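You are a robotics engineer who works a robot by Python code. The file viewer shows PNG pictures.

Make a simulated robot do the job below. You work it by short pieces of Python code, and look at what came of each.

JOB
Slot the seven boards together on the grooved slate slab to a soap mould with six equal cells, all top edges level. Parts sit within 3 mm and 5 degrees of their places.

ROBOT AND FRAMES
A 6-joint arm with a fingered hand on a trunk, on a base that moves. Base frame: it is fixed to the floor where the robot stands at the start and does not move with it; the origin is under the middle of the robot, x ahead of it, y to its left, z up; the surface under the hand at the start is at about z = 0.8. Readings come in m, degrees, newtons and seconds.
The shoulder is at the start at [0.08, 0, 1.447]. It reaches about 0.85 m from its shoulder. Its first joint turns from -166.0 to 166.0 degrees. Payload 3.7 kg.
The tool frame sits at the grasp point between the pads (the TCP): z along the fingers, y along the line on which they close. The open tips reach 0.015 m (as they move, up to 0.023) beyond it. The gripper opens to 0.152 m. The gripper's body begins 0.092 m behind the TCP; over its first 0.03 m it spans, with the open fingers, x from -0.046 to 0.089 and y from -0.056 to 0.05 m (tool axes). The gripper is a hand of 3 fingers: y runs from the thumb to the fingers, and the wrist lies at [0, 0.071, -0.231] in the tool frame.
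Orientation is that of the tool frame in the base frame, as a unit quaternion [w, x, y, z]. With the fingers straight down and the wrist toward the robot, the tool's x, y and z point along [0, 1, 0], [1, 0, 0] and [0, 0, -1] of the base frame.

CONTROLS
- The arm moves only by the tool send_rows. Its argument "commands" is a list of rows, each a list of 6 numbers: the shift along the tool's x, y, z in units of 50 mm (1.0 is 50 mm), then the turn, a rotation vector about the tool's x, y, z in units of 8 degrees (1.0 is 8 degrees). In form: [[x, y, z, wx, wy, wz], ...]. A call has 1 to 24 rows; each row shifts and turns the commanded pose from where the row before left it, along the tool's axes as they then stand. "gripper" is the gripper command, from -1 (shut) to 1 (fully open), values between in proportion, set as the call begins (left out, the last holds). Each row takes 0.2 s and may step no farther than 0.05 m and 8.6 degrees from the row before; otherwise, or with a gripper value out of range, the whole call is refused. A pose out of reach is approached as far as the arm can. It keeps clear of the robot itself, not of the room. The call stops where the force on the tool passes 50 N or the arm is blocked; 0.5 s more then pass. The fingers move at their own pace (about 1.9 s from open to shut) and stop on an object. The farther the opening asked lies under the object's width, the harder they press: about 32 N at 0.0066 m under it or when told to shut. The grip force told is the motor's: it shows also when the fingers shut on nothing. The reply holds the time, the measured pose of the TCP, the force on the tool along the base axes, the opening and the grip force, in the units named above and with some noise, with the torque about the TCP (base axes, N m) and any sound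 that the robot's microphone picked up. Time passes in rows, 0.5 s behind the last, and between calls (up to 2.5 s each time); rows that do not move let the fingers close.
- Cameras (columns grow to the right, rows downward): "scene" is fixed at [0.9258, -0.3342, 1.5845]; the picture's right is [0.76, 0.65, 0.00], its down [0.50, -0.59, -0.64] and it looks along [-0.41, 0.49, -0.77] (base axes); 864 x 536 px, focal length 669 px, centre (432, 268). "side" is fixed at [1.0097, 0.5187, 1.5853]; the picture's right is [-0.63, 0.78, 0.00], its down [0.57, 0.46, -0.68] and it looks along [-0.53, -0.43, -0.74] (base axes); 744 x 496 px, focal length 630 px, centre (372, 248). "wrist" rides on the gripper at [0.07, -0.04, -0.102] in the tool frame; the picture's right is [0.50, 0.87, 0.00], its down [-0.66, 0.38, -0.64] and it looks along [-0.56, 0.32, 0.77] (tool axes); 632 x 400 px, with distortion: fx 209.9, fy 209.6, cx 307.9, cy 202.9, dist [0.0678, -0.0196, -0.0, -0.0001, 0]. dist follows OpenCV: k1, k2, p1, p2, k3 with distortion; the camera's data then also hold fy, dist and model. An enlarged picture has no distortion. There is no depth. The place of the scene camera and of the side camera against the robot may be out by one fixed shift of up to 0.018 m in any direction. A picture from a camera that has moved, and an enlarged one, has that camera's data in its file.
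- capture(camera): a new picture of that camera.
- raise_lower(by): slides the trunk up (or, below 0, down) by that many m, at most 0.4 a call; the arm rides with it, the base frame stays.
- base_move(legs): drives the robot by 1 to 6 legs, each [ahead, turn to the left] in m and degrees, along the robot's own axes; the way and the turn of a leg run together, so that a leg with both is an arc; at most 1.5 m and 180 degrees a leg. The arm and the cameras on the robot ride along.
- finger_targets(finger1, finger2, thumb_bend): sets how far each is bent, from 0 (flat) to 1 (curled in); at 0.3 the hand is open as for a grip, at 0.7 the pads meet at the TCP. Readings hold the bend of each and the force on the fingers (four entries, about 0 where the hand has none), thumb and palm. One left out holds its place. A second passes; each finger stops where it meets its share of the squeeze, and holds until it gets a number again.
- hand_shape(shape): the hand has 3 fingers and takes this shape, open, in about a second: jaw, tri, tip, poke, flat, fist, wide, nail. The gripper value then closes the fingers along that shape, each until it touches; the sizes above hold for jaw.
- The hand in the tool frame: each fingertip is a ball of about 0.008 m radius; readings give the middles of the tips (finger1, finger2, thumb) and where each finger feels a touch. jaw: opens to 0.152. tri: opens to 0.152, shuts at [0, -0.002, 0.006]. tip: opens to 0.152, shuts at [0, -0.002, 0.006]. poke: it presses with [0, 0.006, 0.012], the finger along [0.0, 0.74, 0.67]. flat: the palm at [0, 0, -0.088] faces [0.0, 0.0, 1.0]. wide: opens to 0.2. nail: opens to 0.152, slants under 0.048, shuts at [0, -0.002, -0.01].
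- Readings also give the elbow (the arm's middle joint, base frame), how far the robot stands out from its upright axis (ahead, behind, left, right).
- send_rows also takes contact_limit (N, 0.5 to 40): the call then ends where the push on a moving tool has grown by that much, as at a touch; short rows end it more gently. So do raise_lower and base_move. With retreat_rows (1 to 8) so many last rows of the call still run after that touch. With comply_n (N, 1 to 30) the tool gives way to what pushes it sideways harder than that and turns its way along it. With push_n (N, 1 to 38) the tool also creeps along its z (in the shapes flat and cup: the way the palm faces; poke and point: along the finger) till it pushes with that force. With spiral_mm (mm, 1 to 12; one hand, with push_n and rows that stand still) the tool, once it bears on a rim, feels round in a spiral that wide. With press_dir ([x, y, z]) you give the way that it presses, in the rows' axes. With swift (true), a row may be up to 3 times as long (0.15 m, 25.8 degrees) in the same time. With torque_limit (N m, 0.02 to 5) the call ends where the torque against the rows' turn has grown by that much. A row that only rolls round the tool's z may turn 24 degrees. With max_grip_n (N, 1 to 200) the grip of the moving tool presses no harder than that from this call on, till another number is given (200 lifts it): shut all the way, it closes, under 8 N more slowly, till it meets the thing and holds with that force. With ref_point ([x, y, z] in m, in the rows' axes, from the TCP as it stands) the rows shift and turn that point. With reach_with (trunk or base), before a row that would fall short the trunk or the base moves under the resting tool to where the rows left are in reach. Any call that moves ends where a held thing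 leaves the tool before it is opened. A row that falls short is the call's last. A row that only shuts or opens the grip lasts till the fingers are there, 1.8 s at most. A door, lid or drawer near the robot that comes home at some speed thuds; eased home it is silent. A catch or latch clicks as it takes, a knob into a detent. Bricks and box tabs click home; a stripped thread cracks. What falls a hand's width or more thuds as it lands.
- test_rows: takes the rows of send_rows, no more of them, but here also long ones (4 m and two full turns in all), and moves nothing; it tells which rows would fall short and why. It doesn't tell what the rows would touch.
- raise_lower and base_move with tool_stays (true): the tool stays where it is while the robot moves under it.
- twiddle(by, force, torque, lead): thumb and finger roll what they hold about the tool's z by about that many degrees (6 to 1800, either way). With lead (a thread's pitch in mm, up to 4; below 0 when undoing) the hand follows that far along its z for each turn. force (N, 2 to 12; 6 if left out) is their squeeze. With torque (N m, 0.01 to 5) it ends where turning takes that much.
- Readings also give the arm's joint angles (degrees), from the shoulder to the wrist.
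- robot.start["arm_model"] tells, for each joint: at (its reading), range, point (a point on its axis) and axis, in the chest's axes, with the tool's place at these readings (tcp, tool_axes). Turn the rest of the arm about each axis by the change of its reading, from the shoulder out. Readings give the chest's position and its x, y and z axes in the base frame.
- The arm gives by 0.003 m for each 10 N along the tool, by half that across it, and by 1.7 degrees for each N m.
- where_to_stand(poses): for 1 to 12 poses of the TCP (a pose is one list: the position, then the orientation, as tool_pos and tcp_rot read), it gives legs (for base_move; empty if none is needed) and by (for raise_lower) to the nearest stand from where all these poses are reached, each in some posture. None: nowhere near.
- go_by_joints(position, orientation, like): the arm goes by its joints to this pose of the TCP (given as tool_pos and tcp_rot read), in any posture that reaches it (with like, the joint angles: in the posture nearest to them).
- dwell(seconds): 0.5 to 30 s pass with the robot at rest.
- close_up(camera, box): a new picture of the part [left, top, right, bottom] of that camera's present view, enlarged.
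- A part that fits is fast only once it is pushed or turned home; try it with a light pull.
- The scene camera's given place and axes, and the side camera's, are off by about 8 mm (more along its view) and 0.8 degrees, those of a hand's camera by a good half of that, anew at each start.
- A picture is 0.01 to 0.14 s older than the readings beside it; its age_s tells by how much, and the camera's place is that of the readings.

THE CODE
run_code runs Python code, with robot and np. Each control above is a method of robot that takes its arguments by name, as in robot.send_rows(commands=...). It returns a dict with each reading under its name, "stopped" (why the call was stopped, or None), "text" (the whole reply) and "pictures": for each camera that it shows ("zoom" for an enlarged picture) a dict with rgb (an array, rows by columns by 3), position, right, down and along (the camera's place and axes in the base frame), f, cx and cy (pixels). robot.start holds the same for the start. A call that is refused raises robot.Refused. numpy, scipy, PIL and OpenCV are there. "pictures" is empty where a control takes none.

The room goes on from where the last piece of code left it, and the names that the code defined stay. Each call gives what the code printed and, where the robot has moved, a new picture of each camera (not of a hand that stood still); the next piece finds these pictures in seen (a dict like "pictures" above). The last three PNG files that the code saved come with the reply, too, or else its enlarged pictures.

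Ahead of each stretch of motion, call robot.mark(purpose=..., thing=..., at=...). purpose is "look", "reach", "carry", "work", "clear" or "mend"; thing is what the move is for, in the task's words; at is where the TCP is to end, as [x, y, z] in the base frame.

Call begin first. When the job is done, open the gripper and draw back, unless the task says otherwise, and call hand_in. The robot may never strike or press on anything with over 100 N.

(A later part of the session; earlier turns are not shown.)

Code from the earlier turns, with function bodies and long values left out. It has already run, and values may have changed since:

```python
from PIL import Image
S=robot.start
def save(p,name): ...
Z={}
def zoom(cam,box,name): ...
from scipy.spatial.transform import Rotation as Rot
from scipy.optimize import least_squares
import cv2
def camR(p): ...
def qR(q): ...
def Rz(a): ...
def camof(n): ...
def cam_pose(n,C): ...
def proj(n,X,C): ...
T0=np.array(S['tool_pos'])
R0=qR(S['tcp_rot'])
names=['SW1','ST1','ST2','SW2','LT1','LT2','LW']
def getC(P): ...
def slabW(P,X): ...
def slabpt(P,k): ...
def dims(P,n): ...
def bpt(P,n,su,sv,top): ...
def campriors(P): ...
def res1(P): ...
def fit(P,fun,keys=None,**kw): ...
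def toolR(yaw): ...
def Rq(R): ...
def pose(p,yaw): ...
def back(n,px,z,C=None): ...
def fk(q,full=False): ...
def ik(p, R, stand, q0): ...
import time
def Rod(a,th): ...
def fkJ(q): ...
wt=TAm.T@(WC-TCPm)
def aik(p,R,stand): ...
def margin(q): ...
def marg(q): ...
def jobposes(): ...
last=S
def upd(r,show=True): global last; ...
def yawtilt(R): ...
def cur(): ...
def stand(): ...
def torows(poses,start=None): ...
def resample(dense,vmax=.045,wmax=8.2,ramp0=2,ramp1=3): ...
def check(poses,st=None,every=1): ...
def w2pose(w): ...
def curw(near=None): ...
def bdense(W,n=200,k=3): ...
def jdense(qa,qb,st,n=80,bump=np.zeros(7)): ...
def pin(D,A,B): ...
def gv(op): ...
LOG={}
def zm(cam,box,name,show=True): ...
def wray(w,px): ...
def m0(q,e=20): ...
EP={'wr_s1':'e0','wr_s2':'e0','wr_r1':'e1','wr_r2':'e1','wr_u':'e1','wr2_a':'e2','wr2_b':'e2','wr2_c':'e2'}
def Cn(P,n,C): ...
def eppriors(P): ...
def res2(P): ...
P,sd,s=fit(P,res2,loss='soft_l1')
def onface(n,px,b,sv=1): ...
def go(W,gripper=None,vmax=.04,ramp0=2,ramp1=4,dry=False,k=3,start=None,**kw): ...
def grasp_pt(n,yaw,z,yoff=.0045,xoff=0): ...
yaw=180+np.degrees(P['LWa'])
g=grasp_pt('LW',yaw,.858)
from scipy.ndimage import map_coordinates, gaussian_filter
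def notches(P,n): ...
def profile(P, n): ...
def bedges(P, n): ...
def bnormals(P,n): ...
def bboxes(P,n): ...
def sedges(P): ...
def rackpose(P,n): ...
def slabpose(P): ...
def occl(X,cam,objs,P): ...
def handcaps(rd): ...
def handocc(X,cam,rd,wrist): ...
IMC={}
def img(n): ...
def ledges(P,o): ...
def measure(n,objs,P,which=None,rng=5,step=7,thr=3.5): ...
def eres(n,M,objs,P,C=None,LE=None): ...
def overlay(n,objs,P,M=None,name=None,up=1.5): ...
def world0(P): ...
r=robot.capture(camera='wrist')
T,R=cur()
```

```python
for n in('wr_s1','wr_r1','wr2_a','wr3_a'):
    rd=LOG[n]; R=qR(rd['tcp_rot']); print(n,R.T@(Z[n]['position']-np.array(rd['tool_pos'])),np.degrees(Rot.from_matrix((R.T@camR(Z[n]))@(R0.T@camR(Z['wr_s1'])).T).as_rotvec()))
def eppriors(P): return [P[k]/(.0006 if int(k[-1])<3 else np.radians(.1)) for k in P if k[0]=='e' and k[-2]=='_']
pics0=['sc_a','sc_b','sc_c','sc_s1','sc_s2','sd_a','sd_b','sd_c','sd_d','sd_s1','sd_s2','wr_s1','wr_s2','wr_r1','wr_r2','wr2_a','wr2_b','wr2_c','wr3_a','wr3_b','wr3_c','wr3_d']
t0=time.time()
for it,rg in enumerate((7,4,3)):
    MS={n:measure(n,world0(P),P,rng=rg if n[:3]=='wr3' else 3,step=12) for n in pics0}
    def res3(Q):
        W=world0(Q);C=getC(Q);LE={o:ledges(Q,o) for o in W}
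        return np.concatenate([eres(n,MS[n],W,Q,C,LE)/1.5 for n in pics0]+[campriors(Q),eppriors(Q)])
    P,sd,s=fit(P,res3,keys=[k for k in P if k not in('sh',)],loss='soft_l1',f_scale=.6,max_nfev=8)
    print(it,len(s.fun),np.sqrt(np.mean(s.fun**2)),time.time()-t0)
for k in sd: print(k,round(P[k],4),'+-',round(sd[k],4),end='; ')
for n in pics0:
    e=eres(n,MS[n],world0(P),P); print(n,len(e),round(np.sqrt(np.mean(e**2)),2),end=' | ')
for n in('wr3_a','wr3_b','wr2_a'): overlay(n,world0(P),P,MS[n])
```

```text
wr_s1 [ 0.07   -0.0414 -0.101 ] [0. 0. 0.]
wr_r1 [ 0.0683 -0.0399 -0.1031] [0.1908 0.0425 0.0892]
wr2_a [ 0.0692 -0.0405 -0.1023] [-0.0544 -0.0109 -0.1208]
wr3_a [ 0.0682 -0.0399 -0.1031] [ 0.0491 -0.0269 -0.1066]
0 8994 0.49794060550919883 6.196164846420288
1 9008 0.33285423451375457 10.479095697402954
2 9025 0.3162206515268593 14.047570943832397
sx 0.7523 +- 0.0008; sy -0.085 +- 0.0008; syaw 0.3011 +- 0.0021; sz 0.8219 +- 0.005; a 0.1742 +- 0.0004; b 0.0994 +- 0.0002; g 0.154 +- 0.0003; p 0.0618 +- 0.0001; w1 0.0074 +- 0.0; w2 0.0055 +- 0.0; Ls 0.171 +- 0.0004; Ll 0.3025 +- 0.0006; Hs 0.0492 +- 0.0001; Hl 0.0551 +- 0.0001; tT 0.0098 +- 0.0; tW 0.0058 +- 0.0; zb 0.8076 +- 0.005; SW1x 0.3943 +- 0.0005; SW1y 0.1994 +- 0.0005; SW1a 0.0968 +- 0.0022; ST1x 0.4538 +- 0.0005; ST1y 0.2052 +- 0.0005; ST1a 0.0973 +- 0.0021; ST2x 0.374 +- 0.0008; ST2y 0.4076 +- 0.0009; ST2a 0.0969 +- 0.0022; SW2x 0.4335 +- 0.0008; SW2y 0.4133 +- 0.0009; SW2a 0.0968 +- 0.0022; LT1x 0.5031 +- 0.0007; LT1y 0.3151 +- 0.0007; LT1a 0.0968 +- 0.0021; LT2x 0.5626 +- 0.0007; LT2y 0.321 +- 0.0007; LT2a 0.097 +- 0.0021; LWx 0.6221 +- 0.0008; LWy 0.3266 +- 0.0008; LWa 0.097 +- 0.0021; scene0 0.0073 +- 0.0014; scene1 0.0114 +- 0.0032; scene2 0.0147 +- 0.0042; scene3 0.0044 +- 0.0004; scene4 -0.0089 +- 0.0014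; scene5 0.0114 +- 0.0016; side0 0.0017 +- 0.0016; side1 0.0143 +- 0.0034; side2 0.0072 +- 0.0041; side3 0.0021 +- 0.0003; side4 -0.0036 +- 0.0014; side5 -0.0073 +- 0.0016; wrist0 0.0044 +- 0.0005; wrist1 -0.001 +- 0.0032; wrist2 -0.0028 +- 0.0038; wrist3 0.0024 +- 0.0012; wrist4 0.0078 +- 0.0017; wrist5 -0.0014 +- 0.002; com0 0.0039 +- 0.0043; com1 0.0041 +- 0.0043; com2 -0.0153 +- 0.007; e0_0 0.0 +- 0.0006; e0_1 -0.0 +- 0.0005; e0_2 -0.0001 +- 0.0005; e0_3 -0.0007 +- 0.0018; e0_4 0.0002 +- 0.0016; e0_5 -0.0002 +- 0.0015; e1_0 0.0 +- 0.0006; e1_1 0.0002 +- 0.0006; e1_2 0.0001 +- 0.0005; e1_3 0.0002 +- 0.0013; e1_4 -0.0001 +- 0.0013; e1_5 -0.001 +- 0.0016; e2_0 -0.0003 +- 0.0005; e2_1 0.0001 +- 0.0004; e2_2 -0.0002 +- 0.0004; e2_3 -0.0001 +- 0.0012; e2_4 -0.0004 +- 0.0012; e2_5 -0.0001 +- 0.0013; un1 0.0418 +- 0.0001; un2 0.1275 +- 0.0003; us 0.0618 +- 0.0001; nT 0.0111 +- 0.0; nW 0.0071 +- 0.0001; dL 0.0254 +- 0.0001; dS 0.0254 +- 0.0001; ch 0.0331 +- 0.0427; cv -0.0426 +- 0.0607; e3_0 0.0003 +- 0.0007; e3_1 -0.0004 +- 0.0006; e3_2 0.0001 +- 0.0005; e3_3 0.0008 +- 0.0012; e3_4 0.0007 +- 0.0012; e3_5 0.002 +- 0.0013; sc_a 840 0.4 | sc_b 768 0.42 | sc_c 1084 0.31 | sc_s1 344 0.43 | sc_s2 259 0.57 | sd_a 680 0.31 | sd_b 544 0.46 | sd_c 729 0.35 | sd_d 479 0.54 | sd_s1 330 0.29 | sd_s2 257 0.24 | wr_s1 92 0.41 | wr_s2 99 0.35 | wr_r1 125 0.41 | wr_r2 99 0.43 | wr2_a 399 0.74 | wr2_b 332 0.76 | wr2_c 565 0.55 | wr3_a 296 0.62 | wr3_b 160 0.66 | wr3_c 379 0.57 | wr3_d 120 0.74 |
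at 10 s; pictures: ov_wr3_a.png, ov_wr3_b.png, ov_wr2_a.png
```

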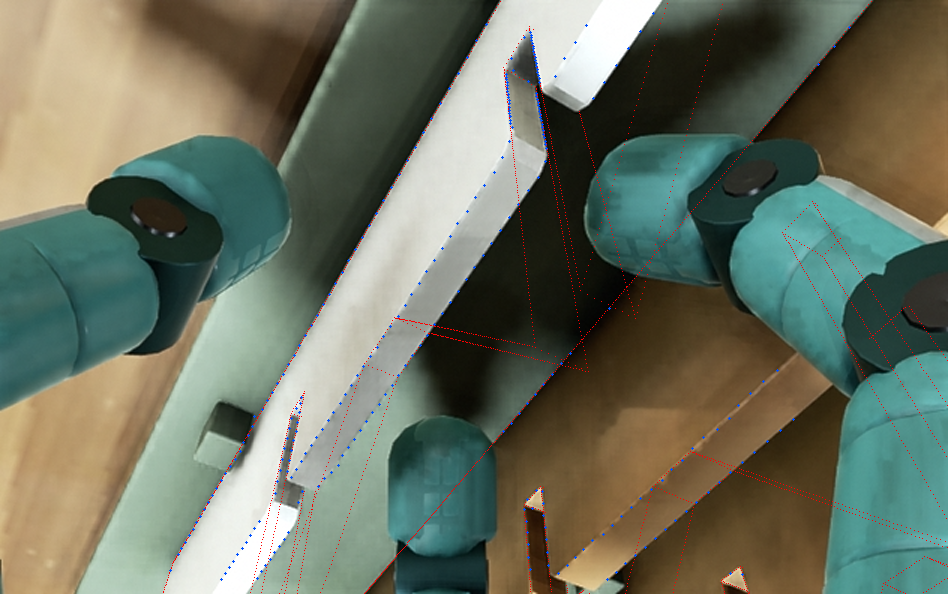

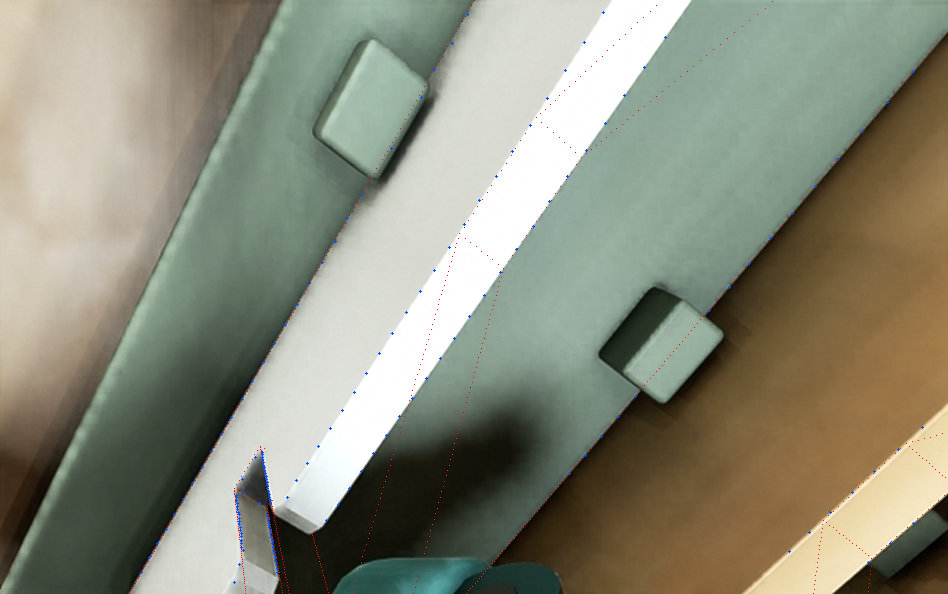

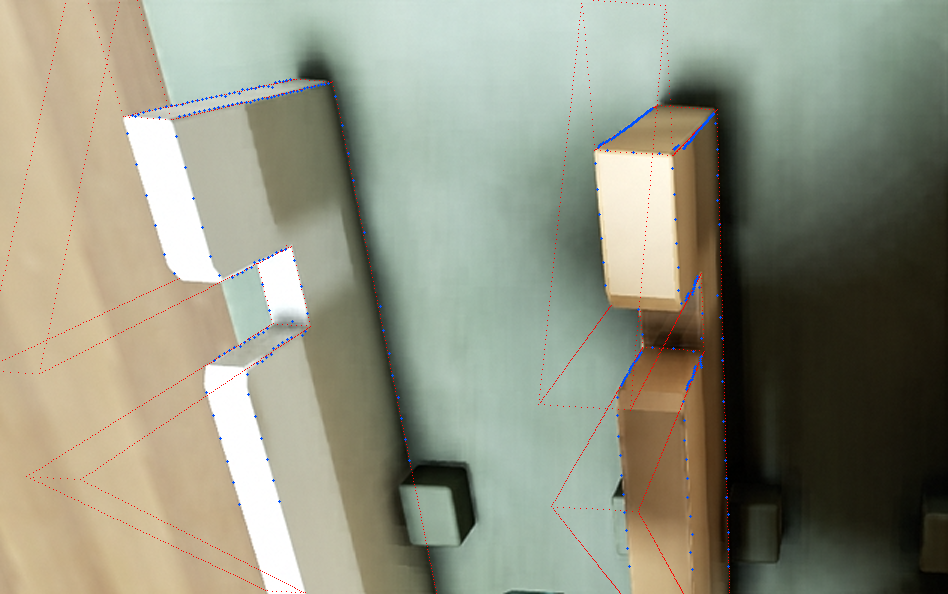

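```python
P['ch']=.002;P['cv']=.003
MNT=np.array([.0695,-.0401,-.1022]); MR=toolR(0).T@camR(S['pictures']['wrist'])
def truepose(p):
    R=camR(p)@MR.T; return np.array(p['position'])-R@MNT,R
TP=truepose(Z['wr3_a'])
def cur(): return TP[0].copy(),TP[1].copy()
def upd(r,show=True):
    global last,TP
    w=r['pictures'].get('wrist') or robot.capture(camera='wrist')['pictures']['wrist']
    TP=truepose(w); last=dict(r); last['tool_pos_read']=r['tool_pos']; last['tool_pos']=TP[0]; last['tcp_rot']=Rq(TP[1])
    if show: print('t',r['time'],'stop',r['stopped'],'pos',np.round(TP[0],4),'read',r['tool_pos'],'yaw/tilt',np.round(yawtilt(TP[1]),2),'F',r['wrist_force'],'T',r['ft_torque'],'open',r['opening'],'gf',r['gripper_force'],'q',r['joint angles'],'chest',r['chest position'])
    return r
for it in range(2):
    MS={n:measure(n,world0(P),P,rng=3,step=12) for n in pics0}
    def res3(Q):
        W=world0(Q);C=getC(Q);LE={o:ledges(Q,o) for o in W}
        return np.concatenate([eres(n,MS[n],W,Q,C,LE)/1.5 for n in pics0]+[campriors(Q),eppriors(Q),[(Q['sz']-.8237)/.001]])
    P,sd,s=fit(P,res3,keys=[k for k in P if k not in('sh','ch','cv')],loss='soft_l1',f_scale=.6,max_nfev=8)
print({k:round(P[k],4) for k in P if k[0]!='e'})
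def intool(o,R):
    T,Rt=cur(); return np.round(Rt.T@(o-T)*1000,1)
print('board top middle in tool',intool(*rackpose(P,'LW')),cur()[0])
robot.mark(purpose='reach',thing='long thin board',at=list(map(float,cur()[0])))
r=upd(robot.send_rows(commands=[[0]*6],gripper=-1,max_grip_n=15)); print(r['text'])
```

```text
{'sx': np.float64(0.7525), 'sy': np.float64(-0.0851), 'syaw': np.float64(0.301), 'sz': np.float64(0.8236), 'a': np.float64(0.1743), 'b': np.float64(0.0995), 'g': np.float64(0.1541), 'p': np.float64(0.0619), 'w1': np.float64(0.0074), 'w2': np.float64(0.0055), 'sh': np.float64(0.0236), 'Ls': np.float64(0.1711), 'Ll': np.float64(0.3026), 'Hs': np.float64(0.0493), 'Hl': np.float64(0.0552), 'tT': np.float64(0.0098), 'tW': np.float64(0.0058), 'zb': np.float64(0.8093), 'SW1x': np.float64(0.3943), 'SW1y': np.float64(0.1994), 'SW1a': np.float64(0.0967), 'ST1x': np.float64(0.4538), 'ST1y': np.float64(0.2052), 'ST1a': np.float64(0.0971), 'ST2x': np.float64(0.3741), 'ST2y': np.float64(0.4078), 'ST2a': np.float64(0.0967), 'SW2x': np.float64(0.4336), 'SW2y': np.float64(0.4135), 'SW2a': np.float64(0.0967), 'LT1x': np.float64(0.5031), 'LT1y': np.float64(0.3152), 'LT1a': np.float64(0.0966), 'LT2x': np.float64(0.5627), 'LT2y': np.float64(0.3211), 'LT2a': np.float64(0.0969), 'LWx': np.float64(0.6222), 'LWy': np.float64(0.3268), 'LWa': np.float64(0.0969), 'scene0': np.float64(0.0071), 'scene1': np.float64(0.0102), 'scene2': np.float64(0.0129), 'scene3': np.float64(0.0043), 'scene4': np.float64(-0.0086), 'scene5': np.float64(0.0114), 'side0': np.float64(0.0017), 'side1': np.float64(0.0131), 'side2': np.float64(0.0054), 'side3': np.float64(0.0021), 'side4': np.float64(-0.0036), 'side5': np.float64(-0.0071), 'wrist0': np.float64(0.0043), 'wrist1': np.float64(0.0002), 'wrist2': np.float64(-0.0042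), 'wrist3': np.float64(0.0023), 'wrist4': np.float64(0.0079), 'wrist5': np.float64(-0.0012), 'com0': np.float64(0.0039), 'com1': np.float64(0.0041), 'com2': np.float64(-0.0133), 'un1': np.float64(0.0419), 'un2': np.float64(0.1276), 'us': np.float64(0.0618), 'nT': np.float64(0.0111), 'nW': np.float64(0.0071), 'dL': np.float64(0.0254), 'dS': np.float64(0.0255), 'ch': 0.002, 'cv': 0.003}
board top middle in tool [-1.  -5.5 -4.8] [0.6168 0.3252 0.8596]
t 12.0 stop None pos [0.6168 0.3254 0.8596] read [0.6171, 0.3242, 0.8588] yaw/tilt [-174.37    0.05   -0.03] F [0.1, 0.9, 0.9] T [0.03, -0.01, 0.04] open 0.0062 gf 0.0 q [-70.8, 14.1, 0.0, 75.9, -35.7, -70.7, -114.7] chest [0.3044, -0.0163, 1.4487]
time: 12.0
tool_pos: [0.6171, 0.3242, 0.8588]
tcp_rot: [0.0, 0.74, -0.672, 0.0]
wrist_force: [0.1, 0.9, 0.9]
mean force: [0.09, -0.04, 0.11]
ft_torque: [0.03, -0.01, 0.04]
opening: 0.0062
gripper_force: 0.0
shape: jaw
bend: [0.67, 0.67, 0.68]
finger forces: [1.2, 1.1, 0.1, 0.0, 2.3, 0.1]
fingertips: [[0.0109, 0.0055, 0.0067], [-0.011, 0.0065, 0.0066], [0.0002, -0.0135, 0.0066]]
touch: [[0.0113, -0.0006, 0.0065], [-0.011, -0.001, 0.007], [0.0006, -0.0074, 0.0078]]
joint angles: [-70.8, 14.1, 0.0, 75.9, -35.7, -70.7, -114.7]
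elbow: [0.4313, 0.0836, 1.1223]
joints allow a turn about the tool's z of: [300.0, -40.0]
trunk travel left (down, up): [-0.808, 0.032]
robot x, y, heading: [0.3031, -0.0139, -6.2]
stands out: [0.35, 0.268, 0.426, 0.304]
chest position: [0.3044, -0.0163, 1.4487]
chest axes: [[0.9941, -0.1084, 0.0], [0.1084, 0.9941, -0.0002], [0.0001, 0.0002, 1.0]]
at 12 s; pictures: scene, wrist, side
```

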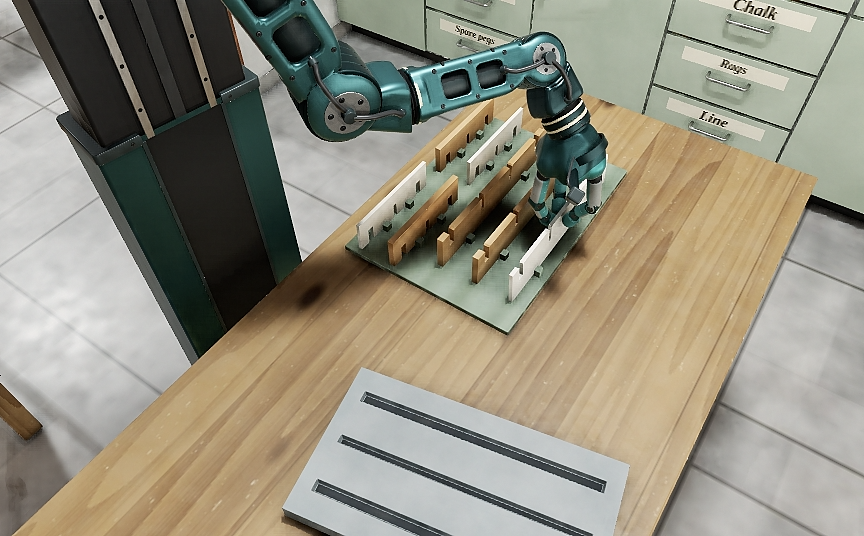

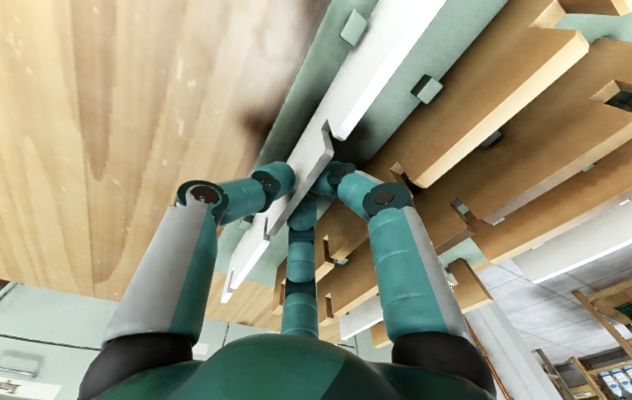

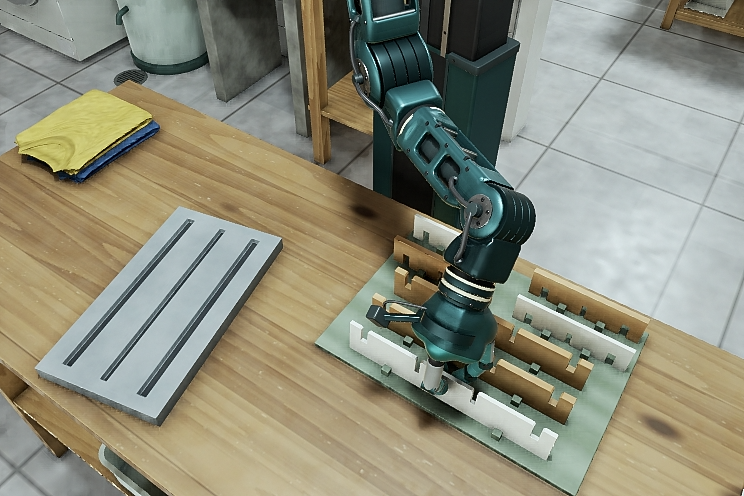

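```python
r=upd(robot.dwell(seconds=.6)); print(r['finger forces'],r['fingertips'],r.get('touch'))
import os,glob
WORLD=world0(P)
def pbox(cam,X,padpx=8):
    n={'scene':'sc_0','side':'sd_0'}[cam]; p=proj(n,X,getC(P)); Hh,Ww=Z[n]['rgb'].shape[:2]
    lo=np.clip(p.min(0)-padpx,0,[Ww,Hh]);hi=np.clip(p.max(0)+padpx,0,[Ww,Hh])
    if (hi-lo).min()<12: return None
    c=(lo+hi)/2; w=max(hi[0]-lo[0],(hi[1]-lo[1])*Ww/Hh,Ww/6); h=w*Hh/Ww
    c=np.clip(c,[w/2,h/2],[Ww-w/2,Hh-h/2]); return [int(c[0]-w/2),int(c[1]-h/2),int(c[0]+w/2),int(c[1]+h/2)]
CNT=[0]
def shots(n,pose,wrist=True,extra=None):
    CNT[0]+=1; tag='%d'%CNT[0]; L,t,H=dims(P,n); o,R=pose; out=[]
    segs=[(-L/2,0),(0,L/2)] if n[0]=='L' else [(-L/2,L/2)]
    for cam,pre in(('scene','sc'),('side','sd')):
        for i,(a,b) in enumerate(segs):
            X=np.array([[x,0,z] for x in(a,b) for z in(0,-H-(extra or 0))])@R.T+o; bx=pbox(cam,X)
            if bx: nm='%s_%s_%d'%(pre,tag,i); zm(cam,bx,nm,False); out.append(nm)
    if wrist:
        for i,bx in enumerate(([260,0,520,165],[170,130,450,307])):
            nm='wr_%s_%d'%(tag,i); zm('wrist',bx,nm,False); out.append(nm)
    return out
def fitposes(pics,objs,which,rngs=(14,7,4,3),freewrist=True,verbose=True):
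    objs=dict(objs); wr=np.zeros(6)
    for rg in rngs:
        for n in pics:
            if n[:2]=='wr': EP[n]='ex'
        for i in range(6): P['ex_%d'%i]=wr[i]
        MS={n:measure(n,objs,P,rng=rg,step=9) for n in pics}
        MS={n:{o:m for o,m in M.items() if o in which or n[:2]=='wr'} for n,M in MS.items()}
        LE={o:ledges(P,o) for o in objs}; C=getC(P)
        def mk(x):
            O=dict(objs)
            for i,o in enumerate(which): O[o]=(objs[o][0]+x[6*i:6*i+3],Rot.from_rotvec(x[6*i+3:6*i+6]).as_matrix()@objs[o][1])
            return O
        def f(x):
            O=mk(x); Q=dict(P)
            for i in range(6): Q['ex_%d'%i]=x[-6+i]
            return np.concatenate([eres(n,MS[n],O,Q,C,LE)/1.5 for n in pics]+[x[-6:]/np.r_[[.0004]*3,[.0015]*3],x[:-6]/np.tile([.01]*3+[.1]*3,len(which))])
        s=least_squares(f,np.r_[np.zeros(6*len(which)),wr],x_scale=1e-3,loss='soft_l1' if rg>5 else 'cauchy',f_scale=.7,max_nfev=12)
        objs=mk(s.x); wr=s.x[-6:]
    for i in range(6): P['ex_%d'%i]=wr[i]
    if verbose:
        sd=np.sqrt(np.diag(np.linalg.inv(s.jac.T@s.jac)))
        print('fit n',len(s.fun),'rms',round(np.sqrt(np.mean(s.fun**2)),2),'sd mm/deg',np.round(np.r_[sd[:3]*1e3,np.degrees(sd[3:6])],2),'wrist off',np.round(np.r_[wr[:3]*1e3,np.degrees(wr[3:])],2),{n:(sum(len(MS[n][o][0]) for o in which if o in MS[n]),round(float(np.median(abs(np.r_[0,eres(n,{o:MS[n][o] for o in which if o in MS[n]},objs,P)]))),2)) for n in pics})
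    return objs
def rel(A,B):
    # pose A in frame B: mm and deg (rotvec)
    return np.round(B[1].T@(A[0]-B[0])*1e3,2),np.round(np.degrees(Rot.from_matrix(B[1].T@A[1]).as_rotvec()),2)
pics=shots('LW',WORLD['LW']); O=fitposes(pics,WORLD,['LW'])
print('moved',rel(O['LW'],WORLD['LW'])); 
for n in pics[-2:]+pics[2:3]: overlay(n,O,P)
```

```text
t 12.6 stop None pos [0.6168 0.3254 0.8592] read [0.6172, 0.3241, 0.8585] yaw/tilt [-174.37    0.05   -0.03] F [0.1, -0.4, -0.6] T [-0.01, -0.01, 0.03] open 0.0049 gf 14.8 q [-70.8, 14.1, 0.0, 75.9, -35.7, -70.7, -114.7] chest [0.3046, -0.0162, 1.4486]
[10.9, 10.7, 0.1, 0.0, 13.4, 0.0] [[0.0061, 0.0035, 0.0038], [-0.006, 0.0044, 0.0049], [0.0002, -0.0135, 0.0066]] [[0.0042, 0.0004, 0.0053], [-0.0046, -0.0004, 0.0055], [-0.0004, -0.0078, 0.0066]]
fit n 1534 rms 0.35 sd mm/deg [0.06 0.03 0.12 0.06 0.04 0.03] wrist off [ 0.25 -0.15  0.03  0.03 -0.02  0.06] {'sc_1_0': (308, 0.25), 'sc_1_1': (95, 0.25), 'sd_1_0': (246, 0.24), 'sd_1_1': (303, 0.24), 'wr_1_0': (178, 0.25), 'wr_1_1': (251, 0.25)}
moved (array([0.07, 0.63, 0.43]), array([0.4 , 0.15, 0.01]))
at 13 s; pictures: scene, wrist, side, ov_wr_1_0.png, ov_wr_1_1.png, ov_sd_1_0.png
```

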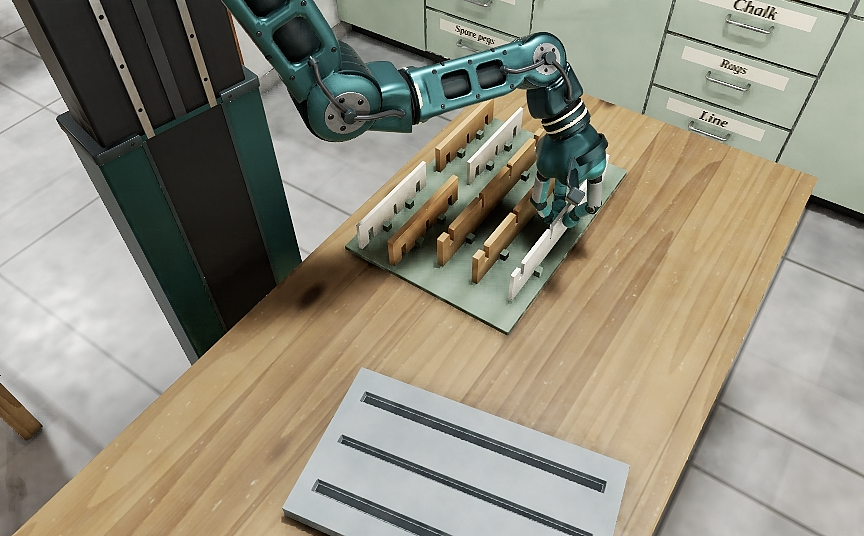

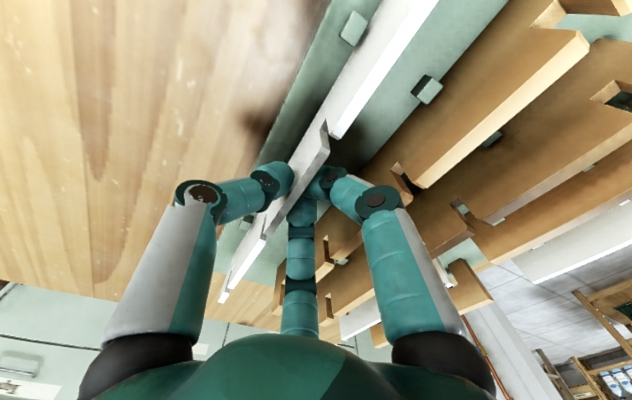

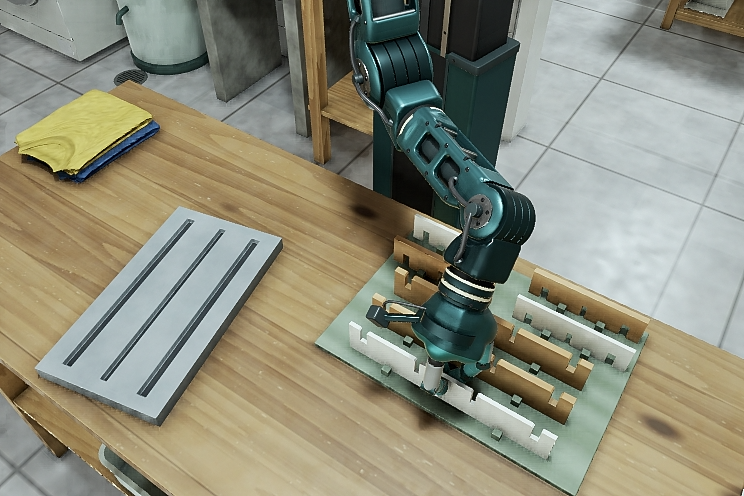

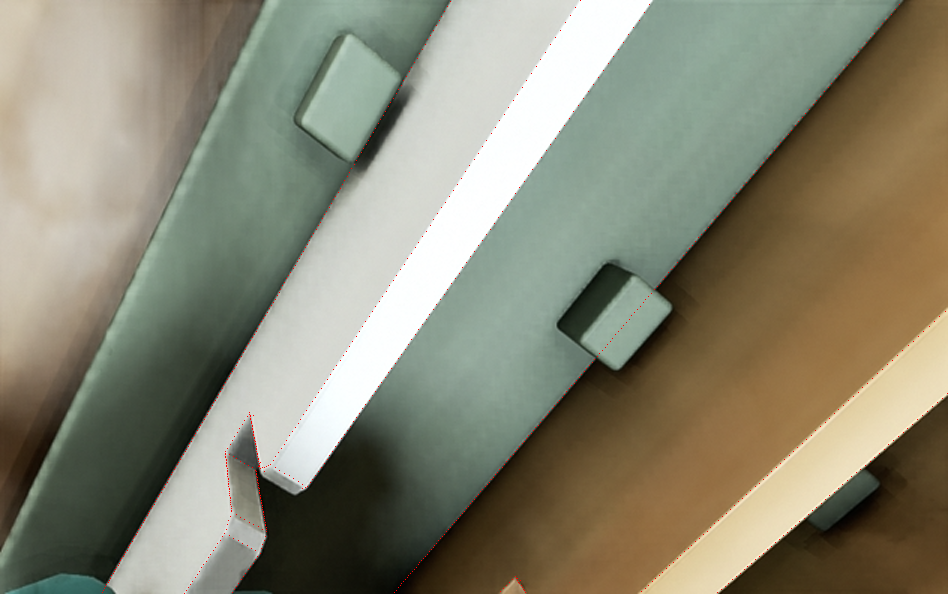

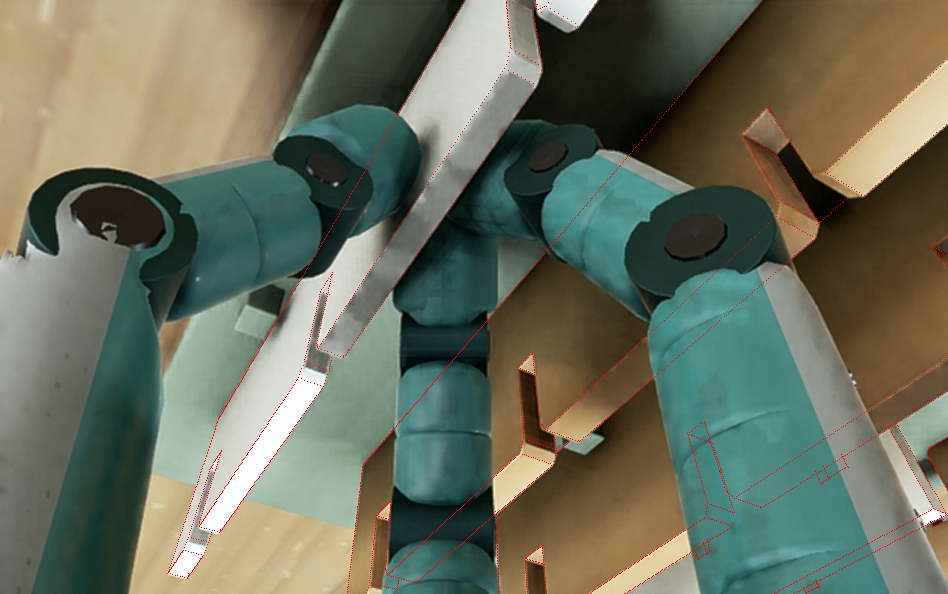

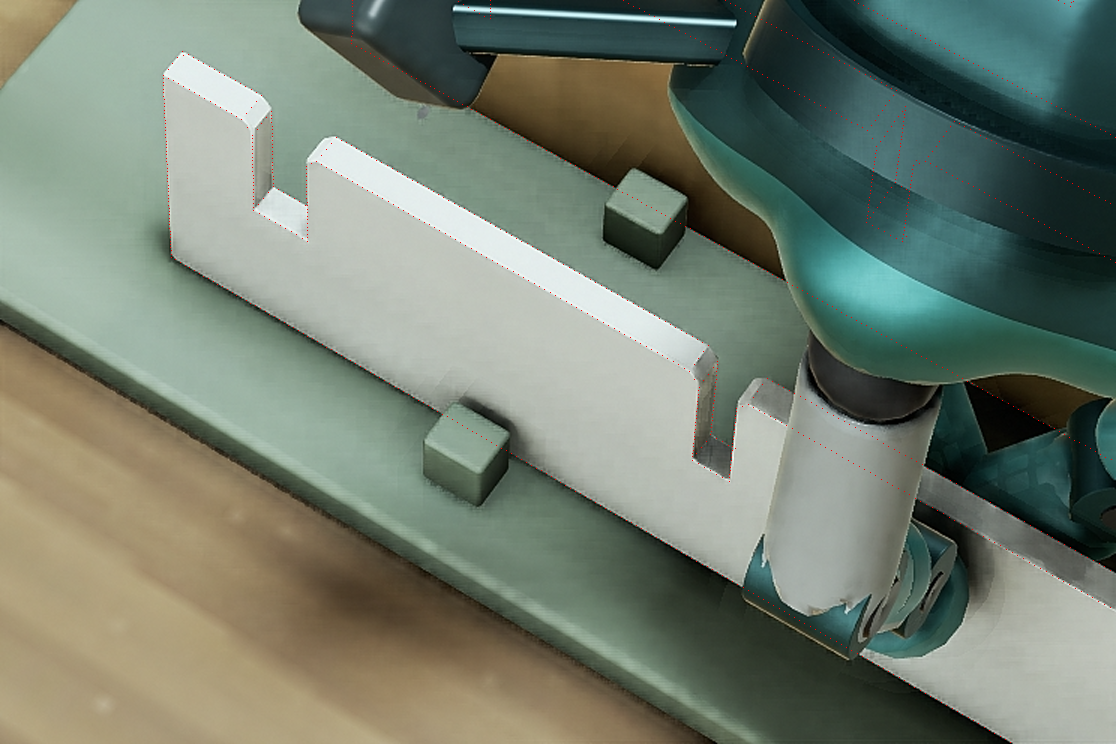

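```python
def tohand(pose):
    T,R=cur(); return R.T@(pose[0]-T),R.T@pose[1]
def fromhand(h,tool=None):
    T,R=tool or cur(); return T+R@h[0],R@h[1]
def showhand(h):
    nom=np.diag([np.sign(h[1][0,0]),-np.sign(h[1][0,0]),-1]); print('in hand mm',np.round(h[0]*1e3,2),'deg',np.round(np.degrees(Rot.from_matrix(h[1]@nom.T).as_rotvec()),2))
HB=tohand(O['LW']); showhand(HB)
w=curw(185)
robot.mark(purpose='carry',thing='long thin board',at=[float(w[0]),float(w[1]),.895])
r=go([[w[0],w[1],.895,w[3]]],vmax=.012,ramp0=2,ramp1=1); print(r['finger forces'],r['fingertips'],r.get('touch'))
WORLD['LW']=fromhand(HB); pics=shots('LW',WORLD['LW']); O=fitposes(pics,WORLD,['LW'],rngs=(25,14,7,4,3)); HB=tohand(O['LW']); showhand(HB)
for n in pics[-1:]+pics[2:3]: overlay(n,O,P)
```

```text
in hand mm [-0.91 -4.81 -5.65] deg [-0.44  0.17  0.07]
t 13.9 stop None pos [0.6164 0.3271 0.8963] read [0.6172, 0.3262, 0.8968] yaw/tilt [-174.39    0.07   -0.04] F [-0.4, 0.4, -1.1] T [0.0, 0.01, -0.01] open 0.0047 gf 15.0 q [-71.0, 13.9, 0.0, 84.1, -34.5, -77.4, -119.3] chest [0.3045, -0.0162, 1.4487]
[14.2, 13.5, 0.0, 0.0, 15.7, 0.0] [[0.0067, 0.0029, 0.0048], [-0.0057, 0.0027, 0.0047], [0.0002, -0.0135, 0.0066]] [[0.0031, 0.0, 0.006], [-0.003, 0.0001, 0.0047], [0.0004, -0.0076, 0.0061]]
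fit n 1721 rms 0.34 sd mm/deg [0.06 0.03 0.11 0.05 0.04 0.03] wrist off [ 0.25  0.01  0.59  0.03 -0.02 -0.01] {'sc_2_0': (316, 0.22), 'sc_2_1': (101, 0.24), 'sd_2_0': (272, 0.24), 'sd_2_1': (312, 0.24), 'wr_2_0': (175, 0.28), 'wr_2_1': (231, 0.25)}
in hand mm [-1.4  -5.04 -5.54] deg [-2.85  0.25  0.08]
at 14 s; pictures: scene, wrist, side, ov_wr_2_1.png, ov_sd_2_0.png
```

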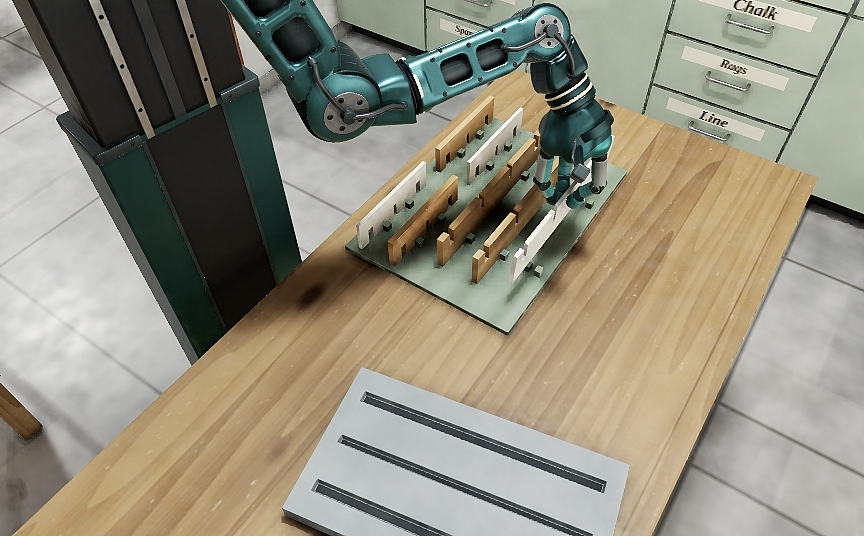

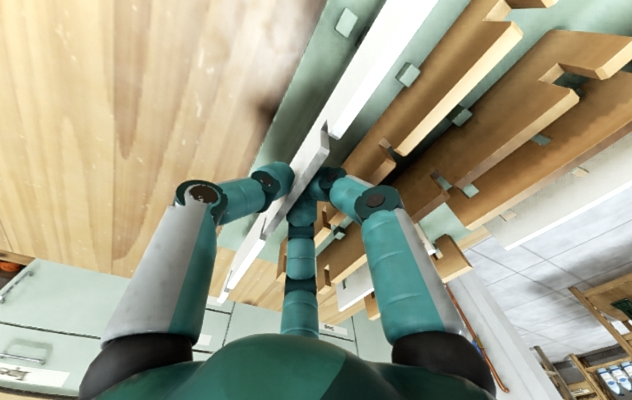

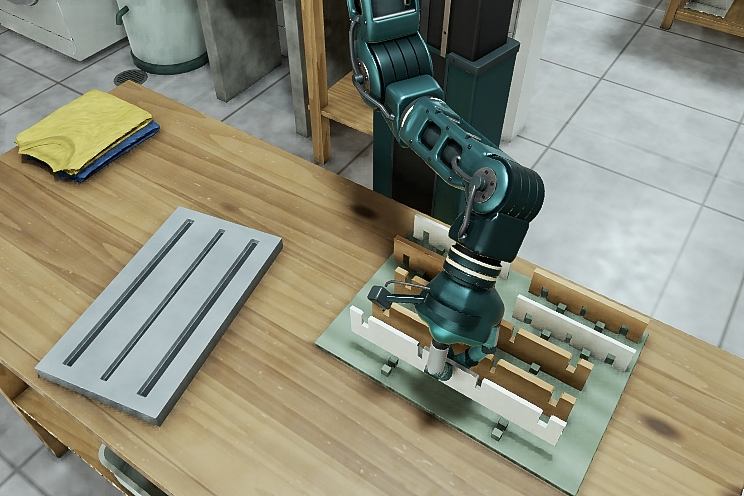

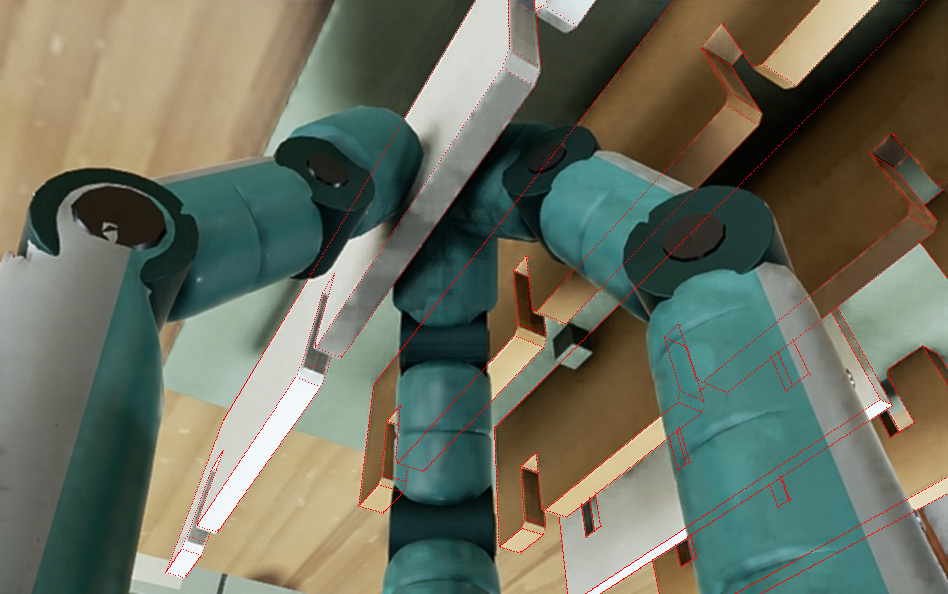

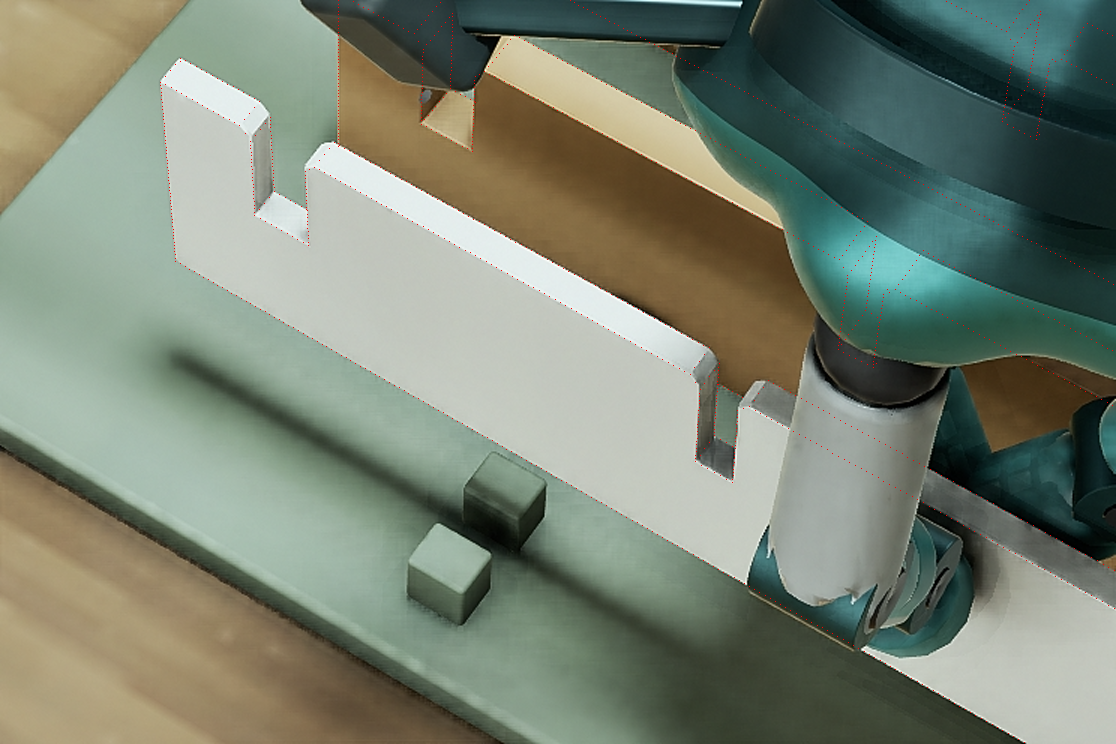

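```python
GD=P['Hl']-P['Hs']
def tool_for(pose,h):
    R=pose[1]@h[1].T; return pose[0]-R@h[0],R
def p2w(pose,near):
    w=np.r_[pose[0],yawtilt(pose[1])]; w[3]+=360*np.round((near-w[3])/360); return w
def longgoal(k,up=0): return slabW(P,[0,k*P['p'],P['Hs']+up])[0],Rz(P['syaw'])
def wz(w,z): w=np.array(w,float); w[2]=z; return w
def meas(n,rngs=(20,10,5,3),show=2,extra=.02,which=None):
    global HB,O,pics
    WORLD[n]=fromhand(HB); pics=shots(n,WORLD[n],extra=extra); O=fitposes(pics,WORLD,which or [n],rngs=rngs); WORLD.update(O); HB=tohand(O[n]); showhand(HB)
    for nm in ([pics[0]]+pics[-2:])[:show]: overlay(nm,O,P)
w0=curw(185); w1=p2w(tool_for(longgoal(0,GD+.012),HB),107); print(w1)
robot.mark(purpose='carry',thing='long thin board',at=list(map(float,w1[:3])))
mid=(w0+w1)/2; mid[2]=.935; mid[0]+=.02
a=wz(w0,.93); a[0]+=.005; a[1]-=.01
b=wz(w0*.8+w1*.2,.935); b[0]+=.01; b[3]=w0[3]*.88+w1[3]*.12
r=go([a,b,mid,wz(w1,.925),wz(w1,.90),w1],vmax=.035,ramp0=2,ramp1=5); print(r['finger forces'])
meas('LW',show=3); print('vs goal',rel(WORLD['LW'],longgoal(0)))
```

```text
[  0.7498  -0.081    0.885  107.3198   2.8471  -0.2459]
t 15.4 stop stopped in row 6: the held thing left the tool; the commanded pose is now the measured one pos [0.6528 0.2455 0.9313] read [0.6523, 0.245, 0.9309] yaw/tilt [173.88   0.38   0.02] F [-0.3, -0.1, 0.5] T [-0.03, 0.01, -0.03] open 0.0001 gf 10.5 q [-60.8, 7.6, 0.0, 100.7, -34.6, -86.5, -123.7] chest [0.3039, -0.0128, 1.4469]
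[0.0, 0.0, 0.1, 0.0, 0.0, 0.0]
fit n 635 rms 0.66 sd mm/deg [0.28 0.3  0.63 0.42 0.27 0.18] wrist off [ 0.77  0.32  1.43 -0.11 -0.05  0.17] {'sc_3_0': (21, 0.85), 'sc_3_1': (33, 0.89), 'sd_3_0': (42, 0.57), 'sd_3_1': (24, 0.82), 'wr_3_0': (44, 0.62), 'wr_3_1': (117, 0.75)}
in hand mm [ -0.03  -6.48 -10.05] deg [-2.92 -0.38 -0.04]
vs goal (array([  8.71, 342.79,  68.53]), array([ 2.46,  1.16, 66.66]))
at 16 s; pictures: scene, wrist, side, ov_sc_3_0.png, ov_wr_3_0.png, ov_wr_3_1.png
```

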